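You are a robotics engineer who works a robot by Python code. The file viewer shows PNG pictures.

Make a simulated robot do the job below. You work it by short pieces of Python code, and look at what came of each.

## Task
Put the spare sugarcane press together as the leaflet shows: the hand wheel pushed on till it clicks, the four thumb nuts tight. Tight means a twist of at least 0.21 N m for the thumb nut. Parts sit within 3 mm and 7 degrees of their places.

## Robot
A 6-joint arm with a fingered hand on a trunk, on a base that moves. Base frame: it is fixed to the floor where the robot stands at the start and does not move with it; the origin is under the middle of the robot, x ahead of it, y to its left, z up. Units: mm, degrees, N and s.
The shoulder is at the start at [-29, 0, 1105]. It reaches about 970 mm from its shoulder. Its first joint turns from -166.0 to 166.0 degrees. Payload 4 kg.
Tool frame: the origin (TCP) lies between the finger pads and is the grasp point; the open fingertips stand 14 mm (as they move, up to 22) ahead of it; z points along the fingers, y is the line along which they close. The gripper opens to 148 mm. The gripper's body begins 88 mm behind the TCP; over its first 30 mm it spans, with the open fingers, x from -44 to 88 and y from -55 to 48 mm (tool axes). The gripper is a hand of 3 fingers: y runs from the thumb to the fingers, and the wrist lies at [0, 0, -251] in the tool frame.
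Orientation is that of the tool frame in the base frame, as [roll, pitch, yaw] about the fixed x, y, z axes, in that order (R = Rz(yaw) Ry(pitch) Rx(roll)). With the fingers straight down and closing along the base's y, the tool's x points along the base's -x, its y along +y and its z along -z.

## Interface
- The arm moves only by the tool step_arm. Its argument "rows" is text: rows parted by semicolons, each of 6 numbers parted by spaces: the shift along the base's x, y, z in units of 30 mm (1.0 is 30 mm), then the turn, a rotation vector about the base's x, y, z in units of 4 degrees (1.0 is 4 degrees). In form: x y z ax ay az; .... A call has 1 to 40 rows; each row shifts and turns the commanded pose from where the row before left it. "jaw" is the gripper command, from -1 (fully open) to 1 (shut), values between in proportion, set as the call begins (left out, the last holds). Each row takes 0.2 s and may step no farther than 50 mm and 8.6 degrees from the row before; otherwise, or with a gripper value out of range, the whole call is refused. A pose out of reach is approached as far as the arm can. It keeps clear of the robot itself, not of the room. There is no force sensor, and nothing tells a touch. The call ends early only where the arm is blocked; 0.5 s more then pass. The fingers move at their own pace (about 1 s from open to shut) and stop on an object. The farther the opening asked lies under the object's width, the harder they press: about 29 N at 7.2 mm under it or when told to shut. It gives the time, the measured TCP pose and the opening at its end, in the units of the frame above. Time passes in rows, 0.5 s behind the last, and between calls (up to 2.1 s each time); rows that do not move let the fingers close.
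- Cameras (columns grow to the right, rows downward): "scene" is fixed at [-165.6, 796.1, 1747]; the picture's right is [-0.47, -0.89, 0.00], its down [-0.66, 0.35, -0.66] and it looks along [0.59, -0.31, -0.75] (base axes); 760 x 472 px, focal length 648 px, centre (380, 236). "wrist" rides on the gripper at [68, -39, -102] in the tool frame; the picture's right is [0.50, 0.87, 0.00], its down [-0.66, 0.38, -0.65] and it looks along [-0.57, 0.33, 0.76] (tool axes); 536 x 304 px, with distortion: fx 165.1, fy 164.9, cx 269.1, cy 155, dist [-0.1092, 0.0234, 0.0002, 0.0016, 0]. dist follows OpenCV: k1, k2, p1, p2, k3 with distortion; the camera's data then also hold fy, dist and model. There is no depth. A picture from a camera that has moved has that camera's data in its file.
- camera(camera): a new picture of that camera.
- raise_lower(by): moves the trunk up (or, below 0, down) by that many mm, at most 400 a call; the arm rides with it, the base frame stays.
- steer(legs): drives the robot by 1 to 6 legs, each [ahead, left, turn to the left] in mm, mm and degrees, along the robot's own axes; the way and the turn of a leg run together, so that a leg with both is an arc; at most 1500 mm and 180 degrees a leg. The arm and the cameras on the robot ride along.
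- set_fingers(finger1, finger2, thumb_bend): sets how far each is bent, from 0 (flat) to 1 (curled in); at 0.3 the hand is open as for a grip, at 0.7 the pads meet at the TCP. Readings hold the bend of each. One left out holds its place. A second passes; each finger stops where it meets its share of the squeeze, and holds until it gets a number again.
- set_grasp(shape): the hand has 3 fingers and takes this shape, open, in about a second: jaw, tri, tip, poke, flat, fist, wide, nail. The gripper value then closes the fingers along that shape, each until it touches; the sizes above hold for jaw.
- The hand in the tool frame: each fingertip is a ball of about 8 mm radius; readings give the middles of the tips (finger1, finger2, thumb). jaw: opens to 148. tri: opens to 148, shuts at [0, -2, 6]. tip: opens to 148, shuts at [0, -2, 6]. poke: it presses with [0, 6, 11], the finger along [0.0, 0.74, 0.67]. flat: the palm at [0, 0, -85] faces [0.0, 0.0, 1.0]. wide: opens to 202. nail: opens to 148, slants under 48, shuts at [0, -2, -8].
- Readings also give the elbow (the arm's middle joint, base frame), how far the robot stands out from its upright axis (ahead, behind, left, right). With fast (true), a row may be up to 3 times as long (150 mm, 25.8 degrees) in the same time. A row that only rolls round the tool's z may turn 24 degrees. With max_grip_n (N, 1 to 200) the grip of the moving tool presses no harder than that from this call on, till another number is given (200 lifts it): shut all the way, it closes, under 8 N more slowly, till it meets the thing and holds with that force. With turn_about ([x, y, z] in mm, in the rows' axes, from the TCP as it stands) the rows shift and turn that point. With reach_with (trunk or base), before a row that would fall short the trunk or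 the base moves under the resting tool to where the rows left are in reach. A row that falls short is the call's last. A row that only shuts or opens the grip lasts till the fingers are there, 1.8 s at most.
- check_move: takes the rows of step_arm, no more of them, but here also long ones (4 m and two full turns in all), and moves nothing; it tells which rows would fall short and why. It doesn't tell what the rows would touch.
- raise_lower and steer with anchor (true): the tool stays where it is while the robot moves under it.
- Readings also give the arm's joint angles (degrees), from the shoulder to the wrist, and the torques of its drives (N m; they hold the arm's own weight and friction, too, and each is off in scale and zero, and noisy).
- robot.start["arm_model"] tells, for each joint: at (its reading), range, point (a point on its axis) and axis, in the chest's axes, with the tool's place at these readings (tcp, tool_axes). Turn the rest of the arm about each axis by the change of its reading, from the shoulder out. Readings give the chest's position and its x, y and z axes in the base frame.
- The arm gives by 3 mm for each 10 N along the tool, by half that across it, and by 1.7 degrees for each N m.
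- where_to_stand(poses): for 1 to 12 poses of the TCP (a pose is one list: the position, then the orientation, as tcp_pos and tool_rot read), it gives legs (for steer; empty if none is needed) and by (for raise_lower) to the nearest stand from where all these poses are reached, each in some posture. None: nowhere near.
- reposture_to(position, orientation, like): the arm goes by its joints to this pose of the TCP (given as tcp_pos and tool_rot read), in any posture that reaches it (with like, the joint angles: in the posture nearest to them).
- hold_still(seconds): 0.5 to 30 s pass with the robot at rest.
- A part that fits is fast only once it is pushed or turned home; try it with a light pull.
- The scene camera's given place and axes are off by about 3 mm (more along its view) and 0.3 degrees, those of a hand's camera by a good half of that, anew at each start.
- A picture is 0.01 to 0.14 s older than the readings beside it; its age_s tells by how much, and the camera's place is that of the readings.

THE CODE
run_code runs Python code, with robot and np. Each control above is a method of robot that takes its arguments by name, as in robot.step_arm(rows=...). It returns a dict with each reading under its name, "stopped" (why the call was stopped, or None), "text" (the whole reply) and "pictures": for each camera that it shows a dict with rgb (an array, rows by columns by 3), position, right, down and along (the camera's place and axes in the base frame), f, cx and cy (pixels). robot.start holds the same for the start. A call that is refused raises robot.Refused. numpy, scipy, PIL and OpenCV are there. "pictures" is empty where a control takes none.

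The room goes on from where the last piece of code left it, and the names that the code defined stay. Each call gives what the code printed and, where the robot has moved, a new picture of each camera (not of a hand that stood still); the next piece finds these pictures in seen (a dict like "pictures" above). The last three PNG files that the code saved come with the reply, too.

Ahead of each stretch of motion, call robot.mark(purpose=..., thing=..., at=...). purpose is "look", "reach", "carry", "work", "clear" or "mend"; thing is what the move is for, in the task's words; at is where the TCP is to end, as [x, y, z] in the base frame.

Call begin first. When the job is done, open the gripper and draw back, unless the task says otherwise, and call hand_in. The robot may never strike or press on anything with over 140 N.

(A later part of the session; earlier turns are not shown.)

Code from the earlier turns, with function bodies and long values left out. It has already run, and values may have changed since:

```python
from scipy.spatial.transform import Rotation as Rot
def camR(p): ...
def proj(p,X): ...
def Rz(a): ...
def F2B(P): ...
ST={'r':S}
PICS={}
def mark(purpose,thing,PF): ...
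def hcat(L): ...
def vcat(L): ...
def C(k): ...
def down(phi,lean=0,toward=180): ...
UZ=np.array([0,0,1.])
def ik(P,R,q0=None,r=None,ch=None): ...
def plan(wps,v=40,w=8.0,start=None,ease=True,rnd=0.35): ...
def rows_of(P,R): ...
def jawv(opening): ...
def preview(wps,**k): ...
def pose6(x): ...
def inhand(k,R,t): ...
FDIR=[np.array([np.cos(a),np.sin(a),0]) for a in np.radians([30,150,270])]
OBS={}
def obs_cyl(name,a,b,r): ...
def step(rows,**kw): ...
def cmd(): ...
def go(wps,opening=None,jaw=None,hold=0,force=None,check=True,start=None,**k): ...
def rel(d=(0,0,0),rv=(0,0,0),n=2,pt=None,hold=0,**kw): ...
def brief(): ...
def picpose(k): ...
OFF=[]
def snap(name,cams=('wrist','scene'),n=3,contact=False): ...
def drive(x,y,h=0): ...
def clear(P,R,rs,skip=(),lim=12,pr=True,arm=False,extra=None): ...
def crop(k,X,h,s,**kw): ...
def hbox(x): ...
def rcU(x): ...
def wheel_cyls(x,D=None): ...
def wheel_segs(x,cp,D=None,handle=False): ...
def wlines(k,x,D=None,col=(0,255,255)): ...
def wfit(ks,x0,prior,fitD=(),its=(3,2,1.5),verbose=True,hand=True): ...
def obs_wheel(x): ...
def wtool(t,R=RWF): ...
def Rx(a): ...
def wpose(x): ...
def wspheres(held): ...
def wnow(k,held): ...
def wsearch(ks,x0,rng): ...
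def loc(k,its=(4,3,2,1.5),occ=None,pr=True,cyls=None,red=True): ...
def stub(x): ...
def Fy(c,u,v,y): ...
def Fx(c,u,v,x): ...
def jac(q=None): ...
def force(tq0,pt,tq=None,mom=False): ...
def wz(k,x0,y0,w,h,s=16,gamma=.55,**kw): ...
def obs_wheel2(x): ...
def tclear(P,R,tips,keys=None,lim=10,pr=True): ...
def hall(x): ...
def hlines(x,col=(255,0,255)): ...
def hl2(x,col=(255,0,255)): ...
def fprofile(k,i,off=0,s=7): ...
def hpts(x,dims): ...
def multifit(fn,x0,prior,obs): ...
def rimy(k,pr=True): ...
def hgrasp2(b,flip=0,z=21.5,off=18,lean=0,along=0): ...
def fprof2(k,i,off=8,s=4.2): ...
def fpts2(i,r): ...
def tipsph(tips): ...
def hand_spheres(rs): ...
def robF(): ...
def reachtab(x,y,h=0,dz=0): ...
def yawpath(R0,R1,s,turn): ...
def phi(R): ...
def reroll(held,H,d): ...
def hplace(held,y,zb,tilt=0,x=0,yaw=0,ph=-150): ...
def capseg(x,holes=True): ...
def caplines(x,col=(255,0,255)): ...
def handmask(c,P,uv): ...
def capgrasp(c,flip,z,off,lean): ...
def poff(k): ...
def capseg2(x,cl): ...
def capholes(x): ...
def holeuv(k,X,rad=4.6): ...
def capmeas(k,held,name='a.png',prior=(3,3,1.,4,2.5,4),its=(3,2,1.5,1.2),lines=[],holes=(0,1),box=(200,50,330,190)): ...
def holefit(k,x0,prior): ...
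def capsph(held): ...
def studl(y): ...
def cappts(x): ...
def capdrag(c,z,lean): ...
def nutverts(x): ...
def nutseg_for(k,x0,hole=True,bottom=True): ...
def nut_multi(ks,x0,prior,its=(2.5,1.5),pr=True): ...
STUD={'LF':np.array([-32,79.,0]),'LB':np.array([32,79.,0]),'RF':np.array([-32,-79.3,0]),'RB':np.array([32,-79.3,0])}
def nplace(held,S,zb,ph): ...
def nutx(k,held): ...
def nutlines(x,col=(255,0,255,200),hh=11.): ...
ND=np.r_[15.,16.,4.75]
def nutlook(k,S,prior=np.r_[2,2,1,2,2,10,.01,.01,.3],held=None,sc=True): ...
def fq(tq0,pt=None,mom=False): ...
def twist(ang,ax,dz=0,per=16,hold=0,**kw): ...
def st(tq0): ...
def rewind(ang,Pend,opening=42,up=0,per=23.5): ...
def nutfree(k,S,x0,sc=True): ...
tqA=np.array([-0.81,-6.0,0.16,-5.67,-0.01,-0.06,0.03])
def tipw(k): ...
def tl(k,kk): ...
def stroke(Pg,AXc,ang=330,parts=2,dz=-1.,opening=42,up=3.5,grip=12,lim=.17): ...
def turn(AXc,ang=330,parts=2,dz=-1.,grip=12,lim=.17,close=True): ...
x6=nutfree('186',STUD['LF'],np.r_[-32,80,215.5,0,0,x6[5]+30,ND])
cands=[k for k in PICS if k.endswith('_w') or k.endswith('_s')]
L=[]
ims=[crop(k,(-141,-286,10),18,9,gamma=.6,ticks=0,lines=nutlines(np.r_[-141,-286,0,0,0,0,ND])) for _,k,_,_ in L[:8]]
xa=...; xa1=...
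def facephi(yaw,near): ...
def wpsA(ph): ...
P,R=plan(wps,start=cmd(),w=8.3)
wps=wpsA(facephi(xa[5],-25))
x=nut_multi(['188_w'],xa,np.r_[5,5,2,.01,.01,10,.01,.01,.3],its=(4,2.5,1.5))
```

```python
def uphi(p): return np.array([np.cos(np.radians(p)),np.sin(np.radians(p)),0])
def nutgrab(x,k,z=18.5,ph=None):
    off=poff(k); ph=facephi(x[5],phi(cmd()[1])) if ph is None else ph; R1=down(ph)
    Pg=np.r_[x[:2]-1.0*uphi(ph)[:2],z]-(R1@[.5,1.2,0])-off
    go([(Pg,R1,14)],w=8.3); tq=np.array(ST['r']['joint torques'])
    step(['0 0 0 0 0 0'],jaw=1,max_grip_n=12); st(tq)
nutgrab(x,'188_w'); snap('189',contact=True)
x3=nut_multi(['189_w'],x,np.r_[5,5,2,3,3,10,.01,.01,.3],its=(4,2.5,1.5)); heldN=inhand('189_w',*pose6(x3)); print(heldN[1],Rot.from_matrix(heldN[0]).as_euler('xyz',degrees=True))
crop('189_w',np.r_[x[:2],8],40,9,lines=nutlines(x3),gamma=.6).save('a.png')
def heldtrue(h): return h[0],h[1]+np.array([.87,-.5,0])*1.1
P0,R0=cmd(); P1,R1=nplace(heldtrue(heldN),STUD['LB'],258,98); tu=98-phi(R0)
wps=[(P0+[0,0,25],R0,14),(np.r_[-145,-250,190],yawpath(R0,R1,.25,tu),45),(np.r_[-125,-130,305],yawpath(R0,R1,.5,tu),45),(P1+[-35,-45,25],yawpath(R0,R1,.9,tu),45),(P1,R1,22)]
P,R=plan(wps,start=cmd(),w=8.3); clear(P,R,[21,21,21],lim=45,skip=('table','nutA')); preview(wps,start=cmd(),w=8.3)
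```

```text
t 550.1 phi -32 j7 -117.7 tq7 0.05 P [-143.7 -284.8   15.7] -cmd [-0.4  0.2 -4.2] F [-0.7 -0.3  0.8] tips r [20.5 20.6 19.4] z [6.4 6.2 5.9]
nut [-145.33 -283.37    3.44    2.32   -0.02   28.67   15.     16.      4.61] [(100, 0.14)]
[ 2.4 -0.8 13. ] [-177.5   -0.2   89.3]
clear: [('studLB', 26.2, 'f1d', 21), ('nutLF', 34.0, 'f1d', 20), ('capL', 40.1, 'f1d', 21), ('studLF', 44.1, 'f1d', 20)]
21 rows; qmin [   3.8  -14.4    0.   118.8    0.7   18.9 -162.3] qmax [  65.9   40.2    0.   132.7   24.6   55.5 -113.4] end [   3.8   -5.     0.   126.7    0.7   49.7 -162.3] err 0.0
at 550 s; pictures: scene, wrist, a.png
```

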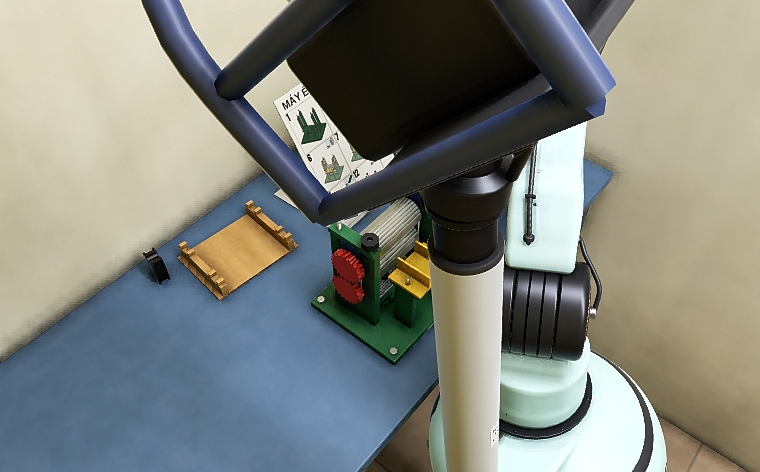

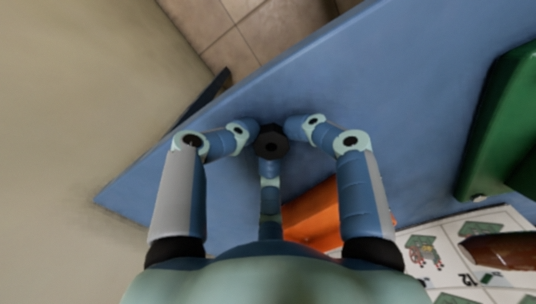

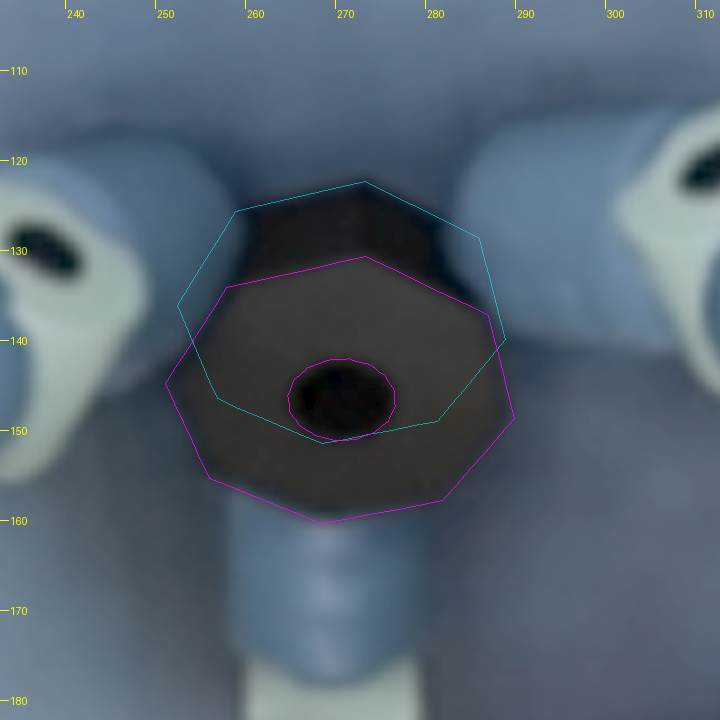

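```python
heldN=(heldN[0],np.array([0.,.6,16.])); del OBS['nutA']
P1,R1=nplace(heldtrue(heldN),STUD['LB'],260,98)
wps=[(P0+[0,0,25],R0,14),(np.r_[-145,-250,190],yawpath(R0,R1,.25,tu),45),(np.r_[-125,-130,305],yawpath(R0,R1,.5,tu),45),(P1+[-35,-45,25],yawpath(R0,R1,.9,tu),45),(P1,R1,22)]
mark('carry','thumb nut',P1-[0,0,38])
go(wps,w=8.3); brief(); OFF.clear(); snap('190'); loc('190_w'); x4=nutlook('190',STUD['LB'],prior=np.r_[2,2,1.5,3,3,10,.01,.01,.3])
```

```text
t 554.9 tcp [ 32.2  81.9 274.5] -cmd [-0.2  2.  -1.5] [0.  0.  0.1] phi 98.1 tilt [ 0. -0.] w 23.3 
  tq [-0.2, -8.71, 0.14, -6.25, 0.12, -0.04, 0.02] tips [[18.0, 10.1, 5.9], [-17.5, 10.5, 6.8], [0.5, -17.9, 4.6]]
loc 190_w 143 0.13 e [-0.44, 0.15, 0.38, 0.04, 0.09, 0.0] tcp [ 33.   81.2 275.7] -meas [ 0.8 -0.7  1.2] -cmd [ 0.6  1.3 -0.3]
nut [ 32.78  82.23 259.16   0.28   2.22 157.04  15.    16.     4.76] [(91, 0.08)]
in hand [-0.9  0.6 16.5]
at 555 s; pictures: scene, wrist, a.png
```

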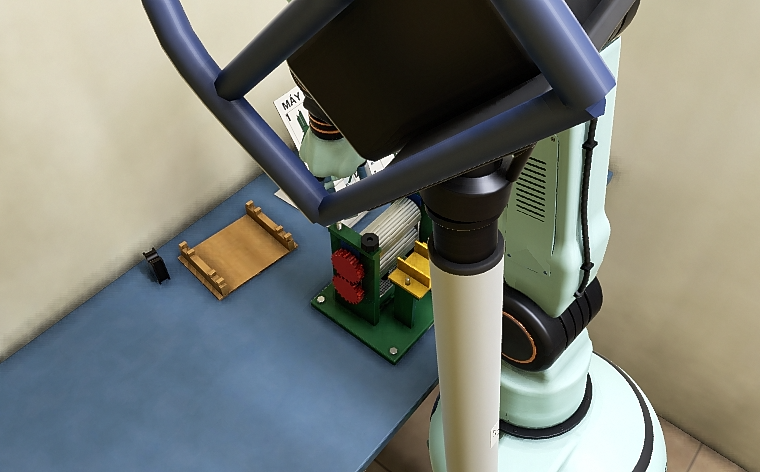

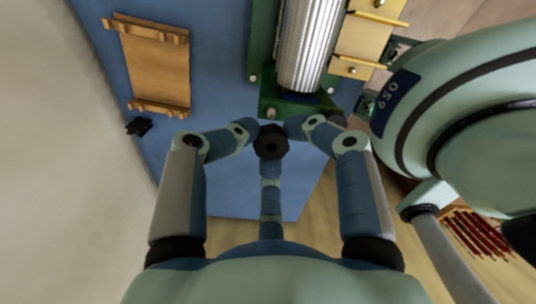

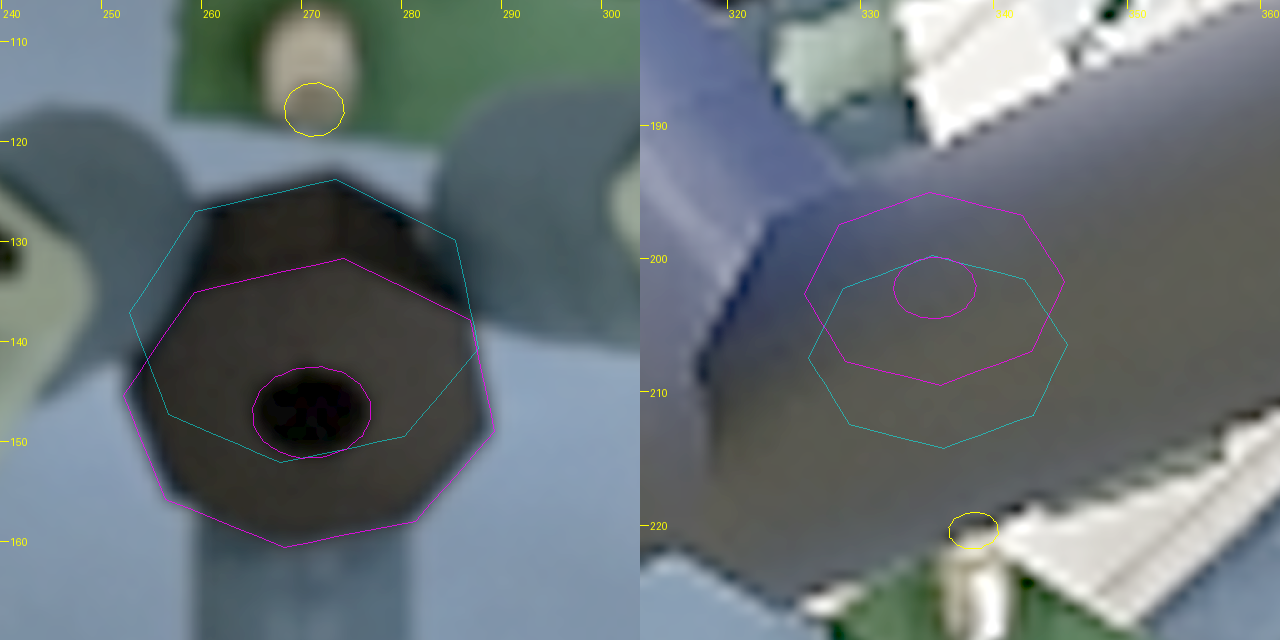

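```python
P0,R0=cmd()
go([(P0+[-.3,-2.6,-10],R0,10),(P0+[-.3,-2.6,-25],R0,8)]); tqA=np.array(ST['r']['joint torques']); tqA[6]=.03; st(tqA); snap('191'); loc('191_w'); x5=nutlook('191',STUD['LB'],prior=np.r_[2,2,1.5,3,3,10,.01,.01,.3],sc=False)
if abs(x5[0]-32.2)<1.3 and abs(x5[1]-79.8)<1.5:
    for d in(-4,-4,-4,-2.5,-2.5):
        rel((0,0,d),n=1); f=st(tqA)
        if f[2]>3.5: break
    snap('192',contact=True); loc('192_w'); x6=nutlook('192',STUD['LB'],prior=np.r_[2,2,1.5,3,3,10,.01,.01,.3])
```

```text
t 556.1 phi 98 j7 -163.2 tq7 0.05 P [ 30.   79.1 249.8] -cmd [-2.1  1.8 -1.2] F [ 0.  0. -0.] tips r [19.6 20.4 17.9] z [6.  6.8 4.6]
loc 191_w 135 0.21 e [0.14, -0.74, -0.17, -0.03, -0.04, 0.01] tcp [ 31.6  78.8 248.4] -meas [ 1.6 -0.3 -1.4] -cmd [-0.5  1.6 -2.6]
nut [ 31.32  79.89 231.87   0.41   1.9  157.39  15.    16.     4.85] [(86, 0.1)]
in hand [-0.9  0.7 16.6]
t 556.8 phi 98 j7 -163.2 tq7 0.02 P [ 30.7  78.9 244.7] -cmd [-1.4  1.7 -2.3] F [-0.2  0.1  1.1] tips r [19.6 20.4 17.9] z [6.  6.8 4.6]
t 557.3 phi 98 j7 -163.2 tq7 0.04 P [ 31.6  78.3 243. ] -cmd [-0.5  1.1  0. ] F [ 0.2  0.  -0.3] tips r [19.6 19.8 17.9] z [6.  5.9 4.6]
t 557.9 phi 98 j7 -163.2 tq7 0.01 P [ 31.1  78.9 236.3] -cmd [-1.   1.6 -2.7] F [ 0.5 -0.3 -2.1] tips r [18.7 20.2 19.4] z [5.8 5.5 6.2]
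t 558.4 phi 98 j7 -163.4 tq7 0.04 P [ 30.9  78.7 235.8] -cmd [-1.2  1.5 -0.7] F [1.1 1.2 3.3] tips r [18.7 20.2 19.4] z [5.8 5.5 6.2]
t 559.0 phi 98 j7 -163.4 tq7 0.02 P [ 32.3  78.7 235.4] -cmd [0.2 1.4 1.4] F [-1.4  0.9 11.8] tips r [20.3 20.6 18.5] z [5.8 6.5 5.3]
loc 192_w 120 0.27 e [-0.54, 0.27, 0.41, 0.09, 0.08, -0.0] tcp [ 32.2  78.6 235.8] -meas [-0.1 -0.1  0.4] -cmd [0.1 1.3 1.8]
nut [ 32.2   80.07 220.19  -0.1    1.73 155.77  15.    16.     4.79] [(93, 0.1)]
in hand [-1.3  0.6 15.6]
at 559 s; pictures: scene, wrist, a.png
```

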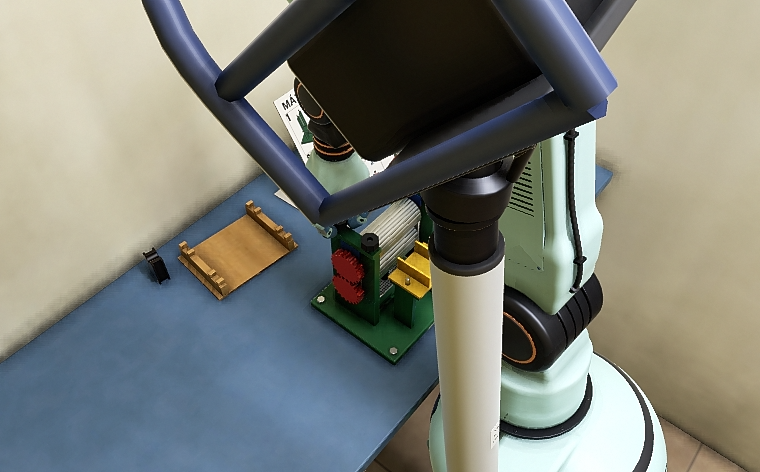

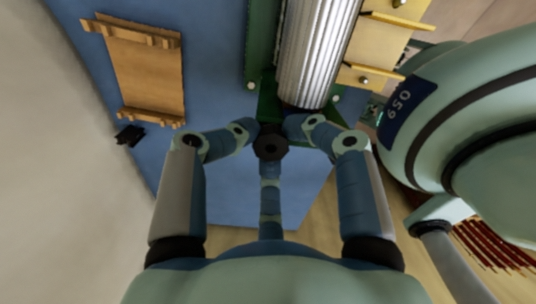

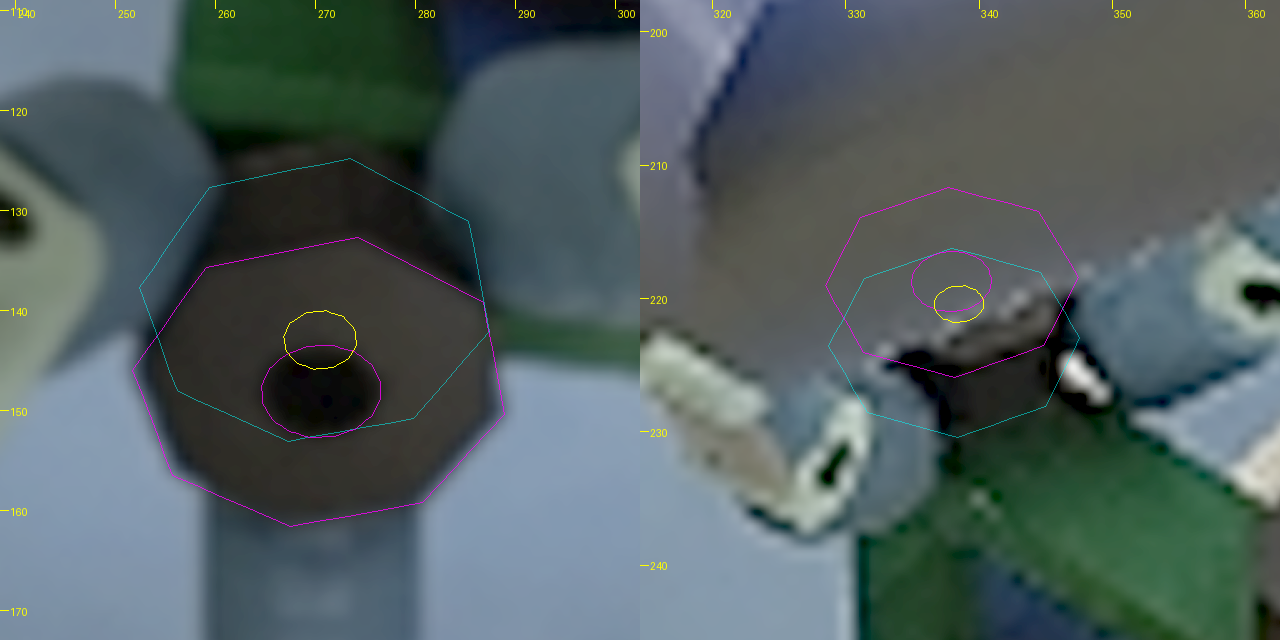

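```python
AX=np.array([32.1,77.6]); mark('work','thumb nut',cmd()[0]+[0,0,0])
rel((0,0,1.5),n=1); print(turn(AX,parts=2,dz=-.8,close=False)); print(cmd()[0])
snap('193',contact=True); loc('193_w'); x6=nutfree('193',STUD['LB'],np.r_[31.5,80,219,0,0,x6[5]+30,ND])
for r in(27,29):
    P=[np.r_[32,79,z] for z in (235,)]*24; R=[down(p) for p in range(0,360,15)]
    tips=np.array([u*r+UZ*6 for u in FDIR]); tclear(P,R,tips,keys=['nutLF','capL']); tclear(np.array(P)+[0,0,4],R,tips,keys=['nutLF','capL'])
```

```text
t 561.5 phi -66 j7 1.4 tq7 0.08 P [ 32.5  78.8 235.1] -cmd [0.5 0.9 0. ] F [-0.2  0.8  7.9] tips r [20.3 19.7 19.2] z [5.8 6.6 4. ]
t 563.6 phi 128 j7 166.9 tq7 0.06 P [ 31.6  78.4 234.8] -cmd [-0.6  1.1  0.1] F [-3.  -0.7  6.7] tips r [19.3 20.3 19.2] z [5.6 6.5 4. ]
330
[ 32.3  77.3 234.7]
loc 193_w 155 0.2 e [-0.45, -0.45, -0.18, 0.06, -0.06, 0.07] tcp [ 32.1  78.5 234.6] -meas [ 0.5  0.1 -0.3] -cmd [-0.1  1.2 -0.1]
nut [ 31.43  79.7  218.93   0.06   0.14 186.19  15.    16.     4.71] [(87, 0.12)]
[('nutLF', 1.1, 'f2d', 12), ('capL', 4.1, 'thd', 21)]
[('nutLF', 3.7, 'f1d', 4), ('capL', 8.1, 'thd', 21)]
[('nutLF', -0.0, 'f2d', 12), ('capL', 4.1, 'thd', 21)]
[('nutLF', 2.6, 'f1d', 4), ('capL', 8.1, 'thd', 21)]
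at 564 s; pictures: scene, wrist, a.png
```

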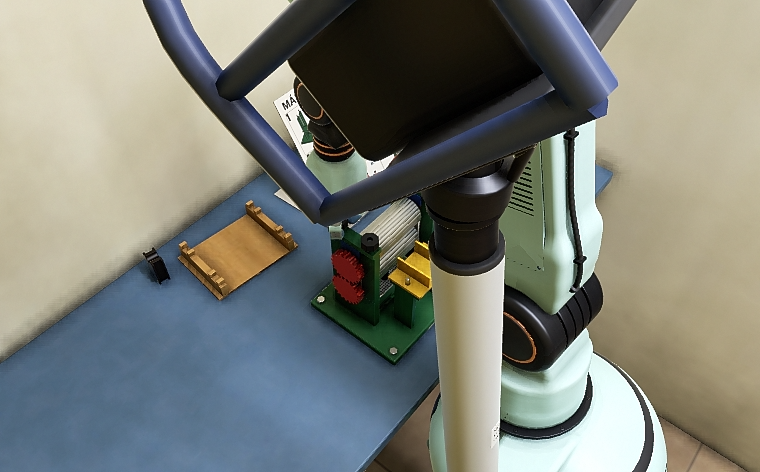

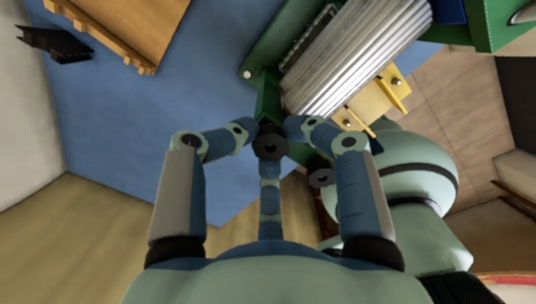

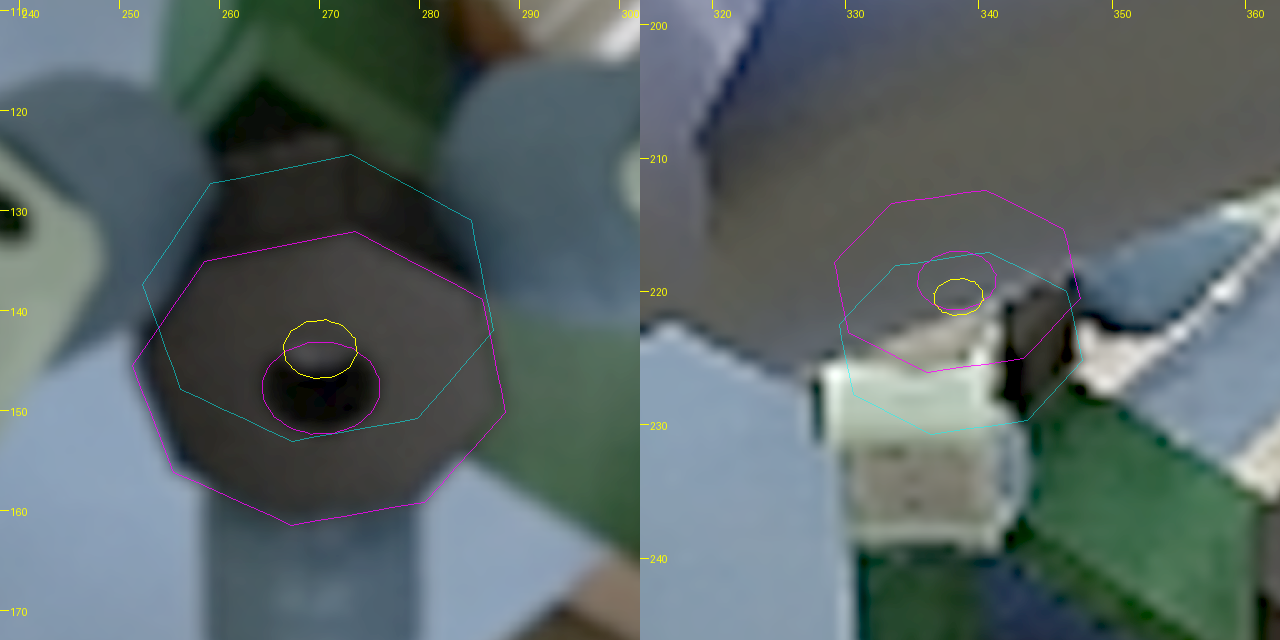

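```python
def rewind(ang,Pend,opening=40,up=3,per=23.5,lift=2.5):
    P0,R0=cmd(); n=int(np.ceil(abs(ang)/per)); s=np.linspace(0,1,n+1); e=np.minimum(1,s*n/2.); P1=P0+[0,0,lift]
    P=P1+np.outer(e,np.array(Pend)-P1); P[:,2]+=up*np.minimum(1,np.minimum(s,1-s)*n); R=[Rz(ang*k)@R0 for k in s]
    return step(rows_of([P0,P1,P1],[R0]*3)+rows_of(P,R),jaw=jawv(opening))
for i in range(2):
    rewind(330,np.r_[32.2,77.4,238.5]); f=st(tqA)
    if np.abs(f[:3]).max()>5: break
    a=turn(AX,parts=2 if i==0 else 3,dz=-1.5); print(a)
    if a!=330: break
snap('194',contact=True); loc('194_w'); x6=nutfree('194',STUD['LB'],np.r_[31.5,80,217,0,0,x6[5]+60,ND])
```

```text
Traceback (most recent call last):
  File "code346", line 6, in <module>
    rewind(330,np.r_[32.2,77.4,238.5]); f=st(tqA)
    ~~~~~~^^^^^^^^^^^^^^^^^^^^^^^^^^^^
  File "code346", line 4, in rewind
    return step(rows_of([P0,P1,P1],[R0]*3)+rows_of(P,R),jaw=jawv(opening))
  File "code53", line 4, in step
    r=upd(robot.step_arm(rows='; '.join(rows),**kw))
          ~~~~~~~~~~~~~~^^^^^^^^^^^^^^^^^^^^^^^^^^^
Refused: row 3 steps farther than a row can; nothing moved
at 564 s; pictures: scene, wrist
```

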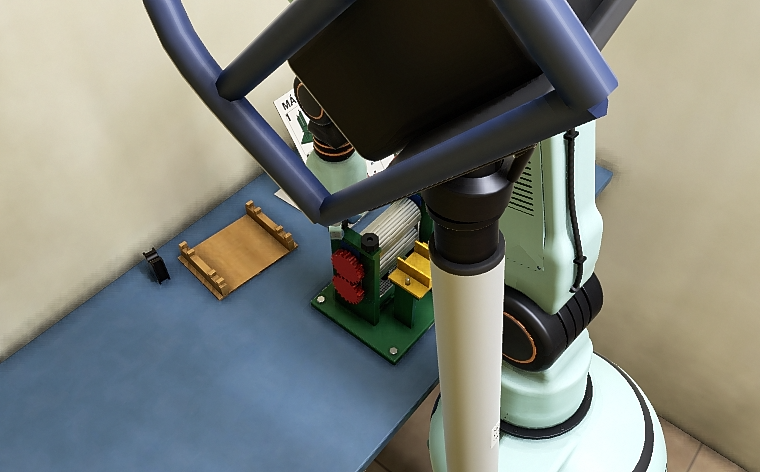

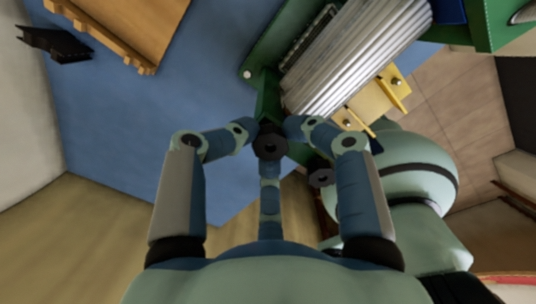

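```python
def rewind(ang,Pend,opening=40,up=3,per=23.5,lift=2.5):
    P0,R0=cmd(); n=int(np.ceil(abs(ang)/per)); s=np.linspace(0,1,n+1); Pend=np.array(Pend,float); P1=P0+[0,0,lift]; P2=Pend+[0,0,up]
    P=np.tile(Pend,(n+1,1)); P[:,2]+=up*np.minimum(1,(1-s)*n/2); R=[Rz(ang*k)@R0 for k in s]
    return step(rows_of([P0,P1,P2],[R0]*3)+rows_of(P,R),jaw=jawv(opening))
for i in range(2):
    rewind(330,np.r_[32.2,77.4,238.5]); f=st(tqA)
    if np.abs(f[:3]).max()>5: break
    a=turn(AX,parts=2 if i==0 else 3,dz=-1.5); print(a)
    if a!=330: break
snap('194',contact=True); loc('194_w'); x6=nutfree('194',STUD['LB'],np.r_[31.5,80,217,0,0,x6[5]+60,ND])
```

```text
t 567.3 phi 98 j7 -163.4 tq7 0.03 P [ 31.6  77.8 236. ] -cmd [-0.6  0.4 -2.5] F [0.1 0.1 0.5] tips r [28.2 28.9 28.4] z [5.8 5.8 6.3]
t 568.8 phi 98 j7 -163.1 tq7 -0.01 P [ 31.5  78.  235.6] -cmd [-0.7  0.6 -2.9] F [ 0.1  0.5 -1.5] tips r [18.6 20.7 19.5] z [4.3 6.3 3.9]
t 570.9 phi -67 j7 1.9 tq7 0.02 P [ 30.5  78.8 235.5] -cmd [-1.5  1.  -2.2] F [0.3 4.9 0.2] tips r [19.1 20.  19.7] z [6.  5.6 5.3]
t 573.1 phi 128 j7 167.5 tq7 0.04 P [ 31.4  77.3 233.6] -cmd [-0.9 -0.2 -3.4] F [ 1.9 -2.1  2.6] tips r [18.4 19.4 20.6] z [5.6 6.3 4.7]
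330
t 577.1 phi 98 j7 -163.8 tq7 0.05 P [ 33.9  77.9 234.8] -cmd [ 1.7  0.5 -3.7] F [ 0.1 -0.1  0.1] tips r [27.8 27.1 27.9] z [6.6 5.9 5.8]
t 578.2 phi 98 j7 -163.7 tq7 0.06 P [ 33.6  78.2 234.6] -cmd [ 1.4  0.8 -3.9] F [-0.4  1.1  0.5] tips r [20.6 21.3 19.5] z [6.1 5.7 5.7]
t 580.0 phi -12 j7 -53.3 tq7 0.06 P [ 31.5  78.6 234. ] -cmd [-0.4  1.  -4. ] F [-1.4  2.2 -0.2] tips r [20.8 20.5 19.5] z [5.5 5.9 5.9]
t 581.7 phi -122 j7 57.0 tq7 0.03 P [ 31.1  78.7 233.9] -cmd [-1.   0.9 -3.6] F [ 1.   4.5 -0.7] tips r [18.8 19.6 19.5] z [6.4 6.3 5.9]
t 583.4 phi 128 j7 167.5 tq7 0.05 P [ 32.8  78.4 234.3] -cmd [ 0.5  0.9 -2.7] F [ 2.1  3.3 -0.8] tips r [19.3 21.3 19.5] z [6.1 5.6 5.9]
330
loc 194_w 152 0.15 e [-0.15, -0.0, 0.23, 0.09, -0.05, -0.01] tcp [ 32.9  78.3 234.3] -meas [ 0.1 -0.1  0. ] -cmd [ 0.6  0.8 -2.7]
nut [ 31.26  79.76 217.34  -0.09  -0.07 245.34  15.    16.     4.7 ] [(93, 0.18)]
at 583 s; pictures: scene, wrist, a.png
```

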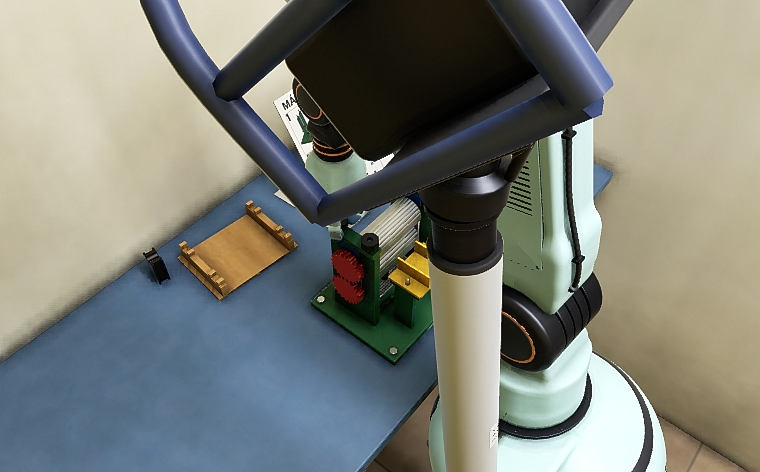

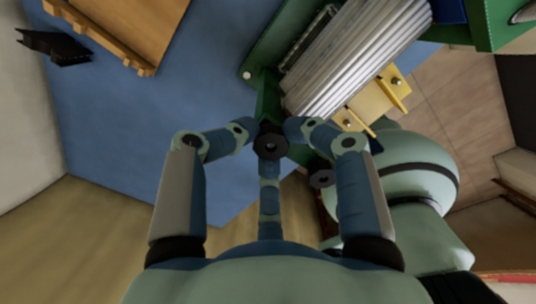

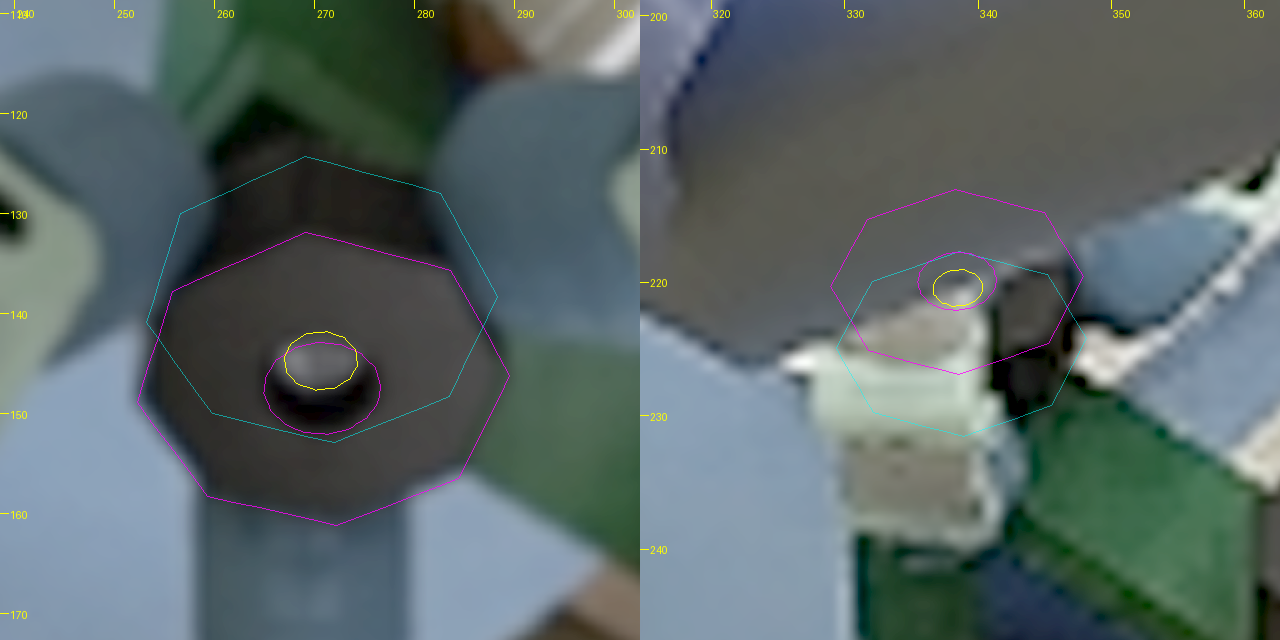

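```python
def tighten(AXc,goal=.36,maxang=325,first=45,stp=30,fine=9,dz=-.12,base=.03):
    a=0; d=first
    while a+d<=maxang:
        twist(-d,AXc,dz=dz*d/30,per=16); a+=d; f=st(tqA); t=ST['r']['joint torques'][6]-base
        if t>=goal or np.abs(f[:2]).max()>12: break
        d=fine if t>.1 else stp
    return a
rewind(330,np.r_[32.2,77.6,239.5]); f=st(tqA)
step(['0 0 0 0 0 0'],jaw=1,max_grip_n=12); f=st(tqA)
if np.abs(f[:3]).max()<7: print(tighten(AX,first=70))
snap('195',contact=True); loc('195_w'); x7=nutfree('195',STUD['LB'],np.r_[31.5,79,216.5,0,0,x6[5],ND])
```

```text
t 587.2 phi 98 j7 -163.6 tq7 0.01 P [ 31.3  78.2 235.1] -cmd [-0.9  0.6 -4.4] F [-0.1 -0.3  0.1] tips r [27.5 28.6 27.3] z [4.9 6.7 6.5]
t 588.5 phi 98 j7 -163.3 tq7 0.0 P [ 31.1  78.7 234.9] -cmd [-1.1  1.1 -4.6] F [-1.1  0.9 -0.8] tips r [19.8 21.  20.4] z [5.7 5.6 5.7]
t 589.9 phi 28 j7 -93.3 tq7 0.1 P [ 31.5  79.  235.4] -cmd [-0.7  1.5 -3.8] F [-2.5  4.7 -3. ] tips r [19.8 20.1 19.6] z [5.7 6.2 5.3]
t 590.7 phi -2 j7 -63.8 tq7 0.11 P [ 31.6  79.4 235.2] -cmd [-0.5  1.9 -3.9] F [-1.4  5.8 -2.5] tips r [19.8 19.5 19.6] z [5.7 6.  5.3]
t 591.5 phi -32 j7 -33.9 tq7 0.05 P [ 30.6  79.6 235.2] -cmd [-1.4  2.1 -3.8] F [-0.1  3.9 -2.7] tips r [19.5 19.5 19.7] z [4.7 5.3 4.6]
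t 592.3 phi -62 j7 -3.7 tq7 0.24 P [ 31.   79.  234.8] -cmd [-1.   1.4 -4. ] F [ 1.6 -0.3 -0.5] tips r [19.4 18.9 19.7] z [4.8 4.7 4.6]
t 593.0 phi -70 j7 4.7 tq7 0.36 P [ 31.1  78.9 234.8] -cmd [-0.9  1.3 -4. ] F [ 0.6 -1.9  0.2] tips r [19.4 18.9 19.7] z [4.8 5.2 4.6]
t 593.7 phi -79 j7 13.8 tq7 0.42 P [ 30.8  78.5 234.6] -cmd [-1.2  0.9 -4.2] F [ 0.9 -4.4  2.3] tips r [20.  18.9 19.7] z [4.2 5.2 4.6]
178
loc 195_w 208 0.51 e [-1.55, -0.13, -1.09, -0.26, 0.13, -0.14] tcp [ 32.1  79.6 235.3] -meas [1.3 1.1 0.7] -cmd [ 0.1  2.  -3.4]
nut [ 31.76  79.27 216.18   0.03   0.18 264.73  15.    16.     4.85] [(80, 0.11)]
at 594 s; pictures: scene, wrist, a.png
```

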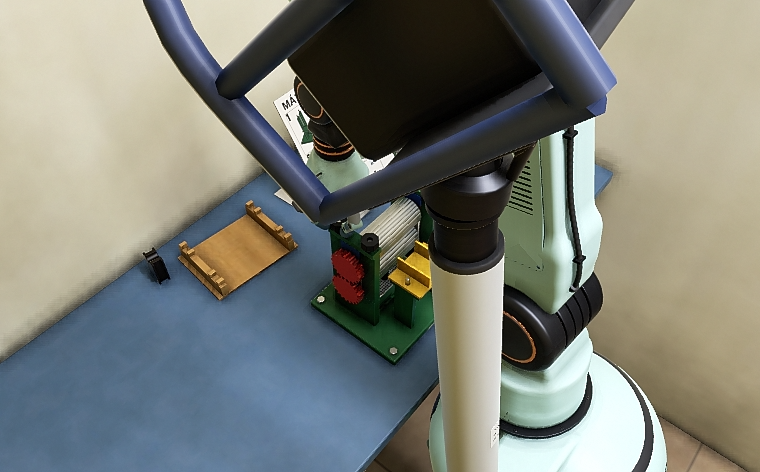

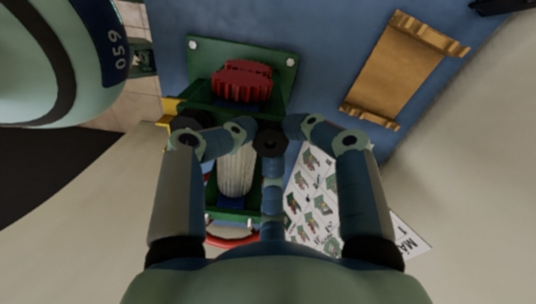

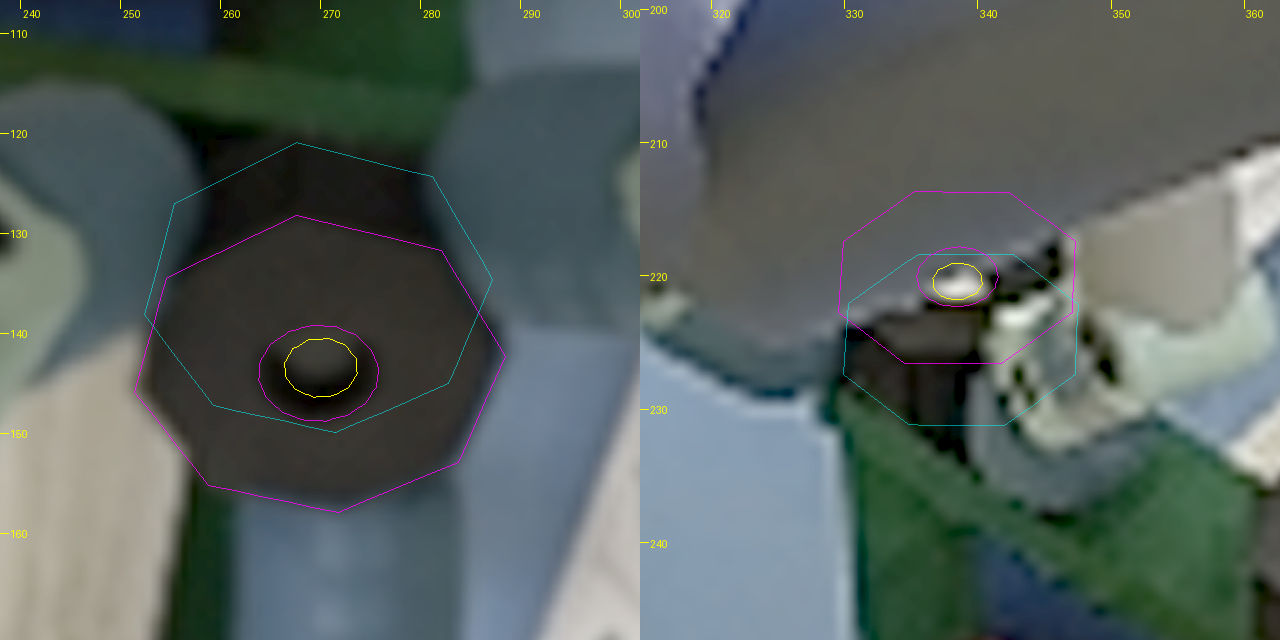

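```python
obs_cyl('nutLB',(32,79,213.4),(32,79,234),15)
print(OBS['whrim'],[ (k,OBS[k]) for k in OBS if k.startswith('wh') and k!='whrim'], OBS['capR'])
def tipsr(r,z=6): return np.array([u*r+UZ*z for u in FDIR])
for nm in('RB','RF'):
    S=STUD[nm]
    for z in(236,243):
        print(nm,z,[(p,tclear([S+[0,0,z]],[down(p)],tipsr(20),keys=['whrim'],pr=False)) for p in range(60,125,5)])
        print('   open',[(p,tclear([S+[0,0,z]],[down(p)],tipsr(26),keys=['whrim'],pr=False)) for p in range(60,125,5)])
S=STUD['RB']
for r in(8,10,12):
    for z in(251,255): print('top',r,z,tclear([S+[0,0,z]]*24,[down(p) for p in range(0,360,15)],tipsr(r),keys=['whrim'],pr=False))
```

```text
('tor', array([   0. , -114.7,  162. ]), array([0., 1., 0.]), 79.5, 7.4) [('wh0', ('cyl', array([   0. , -107.3,  162. ]), array([   0., -131.,  162.]), 15.5)), ('wh1', ('cyl', array([   0. , -114.7,  146.5]), array([   0. , -114.7,   89.9]), 4.2)), ('wh2', ('cyl', array([  14.7, -114.7,  157.2]), array([  68.6, -114.7,  139.7]), 4.2)), ('wh3', ('cyl', array([   9.1, -114.7,  174.5]), array([  42.4, -114.7,  220.3]), 4.2)), ('wh4', ('cyl', array([  -9.1, -114.7,  174.5]), array([ -42.4, -114.7,  220.3]), 4.2)), ('wh5', ('cyl', array([ -14.7, -114.7,  157.2]), array([ -68.6, -114.7,  139.7]), 4.2)), ('wh6', ('cyl', array([   0. , -123.3,   82.5]), array([   0. , -174.9,   82.5]), 9))] ('box', array([-47. , -90.2, 205.4]), array([ 47. , -68.4, 213.4]), array([[1., 0., 0.],
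       [0., 1., 0.],
       [0., 0., 1.]]), array([0., 0., 0.]))
RB 236 [(60, -1.4), (65, 0.0), (70, 1.6), (75, 3.1), (80, 4.8), (85, 3.9), (90, 1.0), (95, -1.7), (100, -4.3), (105, -6.7), (110, -8.8), (115, -10.7), (120, -12.2)]
   open [(60, -5.4), (65, -3.7), (70, -1.9), (75, -0.1), (80, 1.8), (85, 1.7), (90, -1.6), (95, -4.7), (100, -7.6), (105, -10.2), (110, -12.6), (115, -14.4), (120, -14.3)]
RB 243 [(60, 1.0), (65, 2.2), (70, 3.5), (75, 4.9), (80, 6.4), (85, 5.2), (90, 2.6), (95, 0.1), (100, -2.0), (105, -3.9), (110, -5.3), (115, -6.6), (120, -7.5)]
   open [(60, -3.2), (65, -1.6), (70, 0.2), (75, 2.0), (80, 4.0), (85, 3.4), (90, 0.5), (95, -2.2), (100, -4.7), (105, -6.8), (110, -8.5), (115, -9.8), (120, -11.0)]
RF 236 [(60, -5.5), (65, -4.4), (70, -3.1), (75, -1.5), (80, 0.3), (85, 2.3), (90, 4.5), (95, 5.8), (100, 3.7), (105, 1.7), (110, -0.2), (115, -2.0), (120, -3.9)]
   open [(60, -9.8), (65, -8.5), (70, -6.8), (75, -4.9), (80, -2.7), (85, -0.4), (90, 2.2), (95, 3.9), (100, 1.6), (105, -0.6), (110, -2.8), (115, -4.7), (120, -6.7)]
RF 243 [(60, -2.7), (65, -1.8), (70, -0.6), (75, 0.8), (80, 2.4), (85, 4.2), (90, 6.1), (95, 8.0), (100, 6.3), (105, 4.5), (110, 2.9), (115, 1.3), (120, -0.2)]
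   open [(60, -7.3), (65, -6.0), (70, -4.5), (75, -2.8), (80, -1.0), (85, 1.1), (90, 3.4), (95, 5.9), (100, 4.0), (105, 2.0), (110, 0.2), (115, -1.6), (120, -3.2)]
top 8 251 4.8
top 8 255 7.9
top 10 251 3.6
top 10 255 6.6
top 12 251 2.5
top 12 255 5.4
at 594 s; pictures: none, as the robot has not moved
```

```python
P0,R0=cmd(); mark('clear','thumb nut',P0+[0,0,85])
rel((0,0,2),n=1,jaw=jawv(44),max_grip_n=200,hold=1); st(tqA); snap('196',contact=True)
x8=nut_multi(['196_w'],x7,np.r_[2,2,1.5,.5,.5,15,.01,.01,.3],its=(4,3,2,1.5))
go([(P0+[0,0,25],R0,14),(P0+[0,-10,85],down(-66),25)],w=8.3); snap('197'); loc('197_w')
mark('reach','thumb nut',np.r_[31,-238,322])
drive(-288,-200,0); print(robF()); brief(); snap('198'); print('rim',rimy('198_s'))
crop('198_s',(0,0,200),110,4.5,gamma=.7).save('a.png')
```

```text
t 594.6 phi -80 j7 14.3 tq7 0.08 P [ 32.5  79.4 235.8] -cmd [ 0.5  1.8 -5. ] F [ 0.3  0.  -0.4] tips r [28.8 29.2 30.4] z [5.6 5.  5. ]
nut [ 32.88  78.57 215.67   0.2    0.47 266.21  15.    16.     4.86] [(94, 0.1)]
loc 197_w 313 0.5 e [0.52, -0.25, -0.02, -0.38, -0.14, -0.19] tcp [ 32.5  68.8 318.6] -meas [ 0.8  0.4 -0.7] -cmd [ 0.5  1.2 -5.2]
t 599.9 stop None tcpF [  30.8 -226.2  319.2] rot [179.8, -0.1, 107.0] w 46.5 bend [0.58, 0.58, 0.57] 
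 tips [[26.2, 14.9, 6.1], [-26.4, 15.4, 3.9], [-0.1, -30.4, 5.0]] 
 q [6.3, -8.8, 0.0, 122.2, 1.2, 57.9, -1.1] tq [-0.32, -7.58, 0.14, -6.88, 0.15, 0.09, -0.01] 
 robotF [-286.9 -190.6] 0.3 chestF [-347.8 -193.   349.4] [-256.0, 61.0] [369.0, 290.0, 332.0, 260.0]
(array([-286.9, -190.6]), 0.2981508886759592)
t 599.9 tcp [  30.8 -226.2  319.2] -cmd [-0.1 -0.  -0.1] [0. 0. 0.] phi -65.4 tilt [0.2 0.1] w 46.5 
  tq [-0.32, -7.58, 0.14, -6.88, 0.15, 0.09, -0.01] tips [[26.2, 14.9, 6.1], [-26.4, 15.4, 3.9], [-0.1, -30.4, 5.0]]
rim -107.58
at 600 s; pictures: scene, wrist, a.png
```

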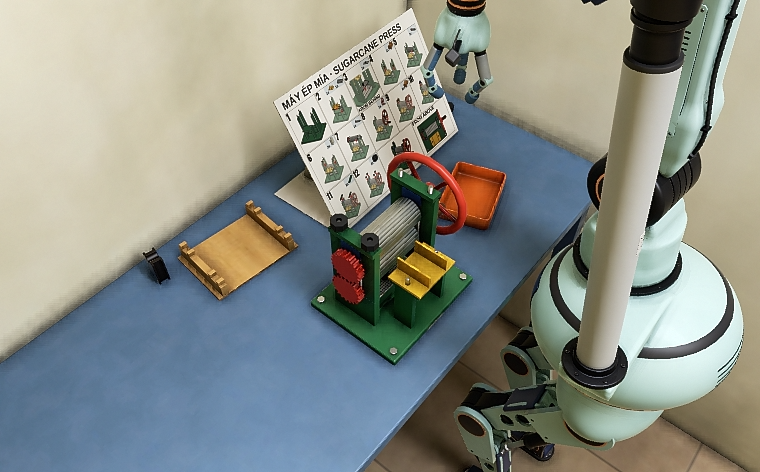

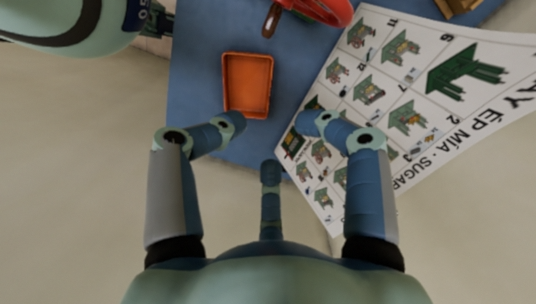

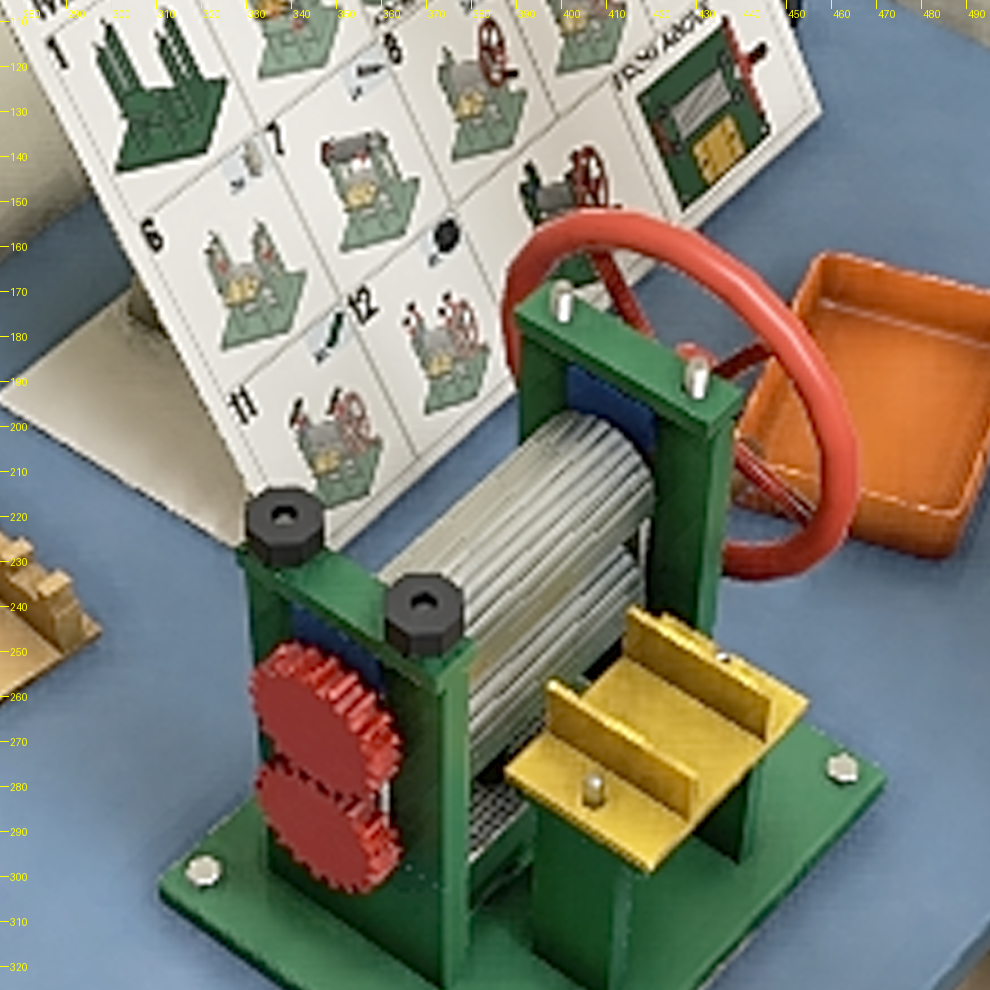

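```python
def views(X,n=8):
    L=[]
    for k in PICS:
        if not k.endswith('_w'): continue
        c=C(k); Xb=F2B(np.array([X],float)); d=(Xb-c['position'])@camR(c).T
        if d[0,2]<30 or np.hypot(d[0,0],d[0,1])/d[0,2]>1.7: continue
        uv=proj(c,Xb); u,v=uv[0]
        if 12<u<524 and 12<v<230:
            try:
                if not handmask(c,np.array([X],float),uv)[0]: continue
            except Exception: pass
            L.append((round(float(np.linalg.norm(d))),k))
    return [k for _,k in sorted(L)[:n]]
rows=[]
for X in[(220,-515,16),(310,-506,16)]:
    ks=views(X,5); print(ks); rows.append(hcat([crop(k,X,20,7,gamma=.6,ticks=0,lines=nutlines(np.r_[X[:2],2,0,0,0,ND])) for k in ks]))
vcat(rows).save('a.png')
print(OBS['leaflet'],OBS['rightwall'],OBS['backwall'],OBS['foot'])
```

```text
['51_w', '52_w', '50_w', '53_w', '55_w']
['109_w', '110_w', '49_w', '80_w', '56_w']
('box', array([   0., -473.,    0.]), array([  5., -40., 301.]), array([[ 0.9,  0. ,  0.5],
       [ 0. ,  1. ,  0. ],
       [-0.5,  0. ,  0.9]]), array([156.,   0.,   0.])) ('box', array([-1000.,  -800.,  -700.]), array([ 600., -592., 1500.]), array([[1., 0., 0.],
       [0., 1., 0.],
       [0., 0., 1.]]), array([0., 0., 0.])) ('box', array([  417., -1000.,  -700.]), array([ 600., 1000., 1500.]), array([[1., 0., 0.],
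       [0., 1., 0.],
       [0., 0., 1.]]), array([0., 0., 0.])) ('box', array([ 157., -473.,    0.]), array([343., -40.,   3.]), array([[1., 0., 0.],
       [0., 1., 0.],
       [0., 0., 1.]]), array([0., 0., 0.]))
at 600 s; pictures: a.png
```

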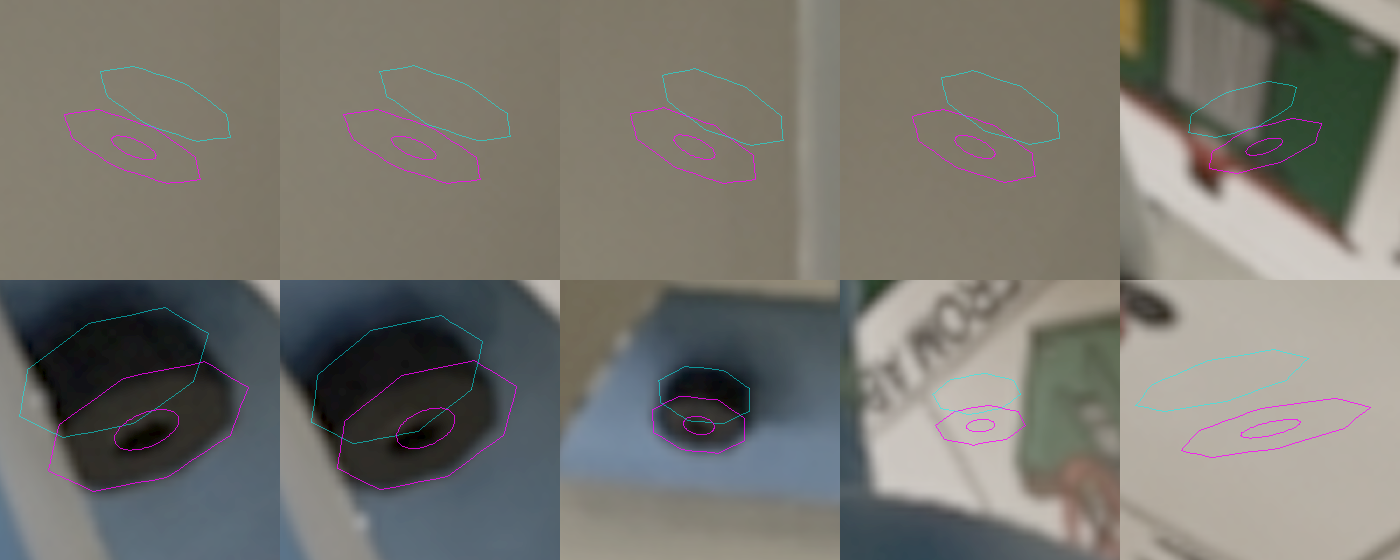

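```python
def clr(P,R,keys,rs=(31,31,31)):
    sk=[k for k in OBS if k not in keys]; return clear(P,R,list(rs),skip=sk,pr=False)
import time; t0=time.time()
for nm,X in(('C',np.array([220,-515,18.])),('D',np.array([310,-506,18.]))):
    out=[]
    for ph in range(-90,91,15):
        for lean,tw in((0,0),(4,-90),(7,-90),(7,-135),(7,-45)):
            R=down(ph,lean,tw); c=clr([X,X+[0,0,35]],[R,R],['leaflet','rightwall','backwall']); out.append((c,ph,lean,tw))
    out.sort(reverse=True); print(nm,out[:12]); print('  upright',[(o[1],o[0]) for o in sorted(out,key=lambda o:o[1]) if o[2]==0]); print(time.time()-t0)
```

```text
C [(6.3, -75, 7, -90), (4.7, -60, 7, -90), (4.2, 30, 7, -90), (3.1, -75, 7, -135), (2.9, 30, 7, -135), (2.3, 30, 7, -45), (1.9, -75, 7, -45), (1.8, -60, 7, -45), (1.2, -90, 7, -135), (0.9, -75, 4, -90), (0.6, 30, 4, -90), (0.2, -60, 4, -90)]
  upright [(-90, -10.1), (-75, -6.0), (-60, -7.0), (-45, -10.5), (-30, -10.8), (-15, -10.9), (0, -10.8), (15, -6.9), (30, -6.5), (45, -6.0), (60, -15.7), (75, -24.9), (90, -28.0)]
0.24184131622314453
D [(18.9, 0, 7, -45), (18.9, -75, 7, -45), (17.4, 0, 7, -90), (17.0, -90, 7, -45), (16.5, 15, 7, -45), (15.8, -90, 7, -90), (15.4, 15, 7, -90), (14.6, 30, 7, -45), (13.2, 30, 7, -90), (12.4, 30, 7, -135), (12.4, -90, 7, -135), (12.3, 15, 7, -135)]
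  upright [(-90, -4.0), (-75, -4.0), (-60, -4.4), (-45, -10.9), (-30, -13.8), (-15, -4.0), (0, -4.0), (15, -4.0), (30, -4.0), (45, -4.0), (60, -6.7), (75, -15.9), (90, -19.0)]
0.49547863006591797
at 600 s; pictures: none, as the robot has not moved
```

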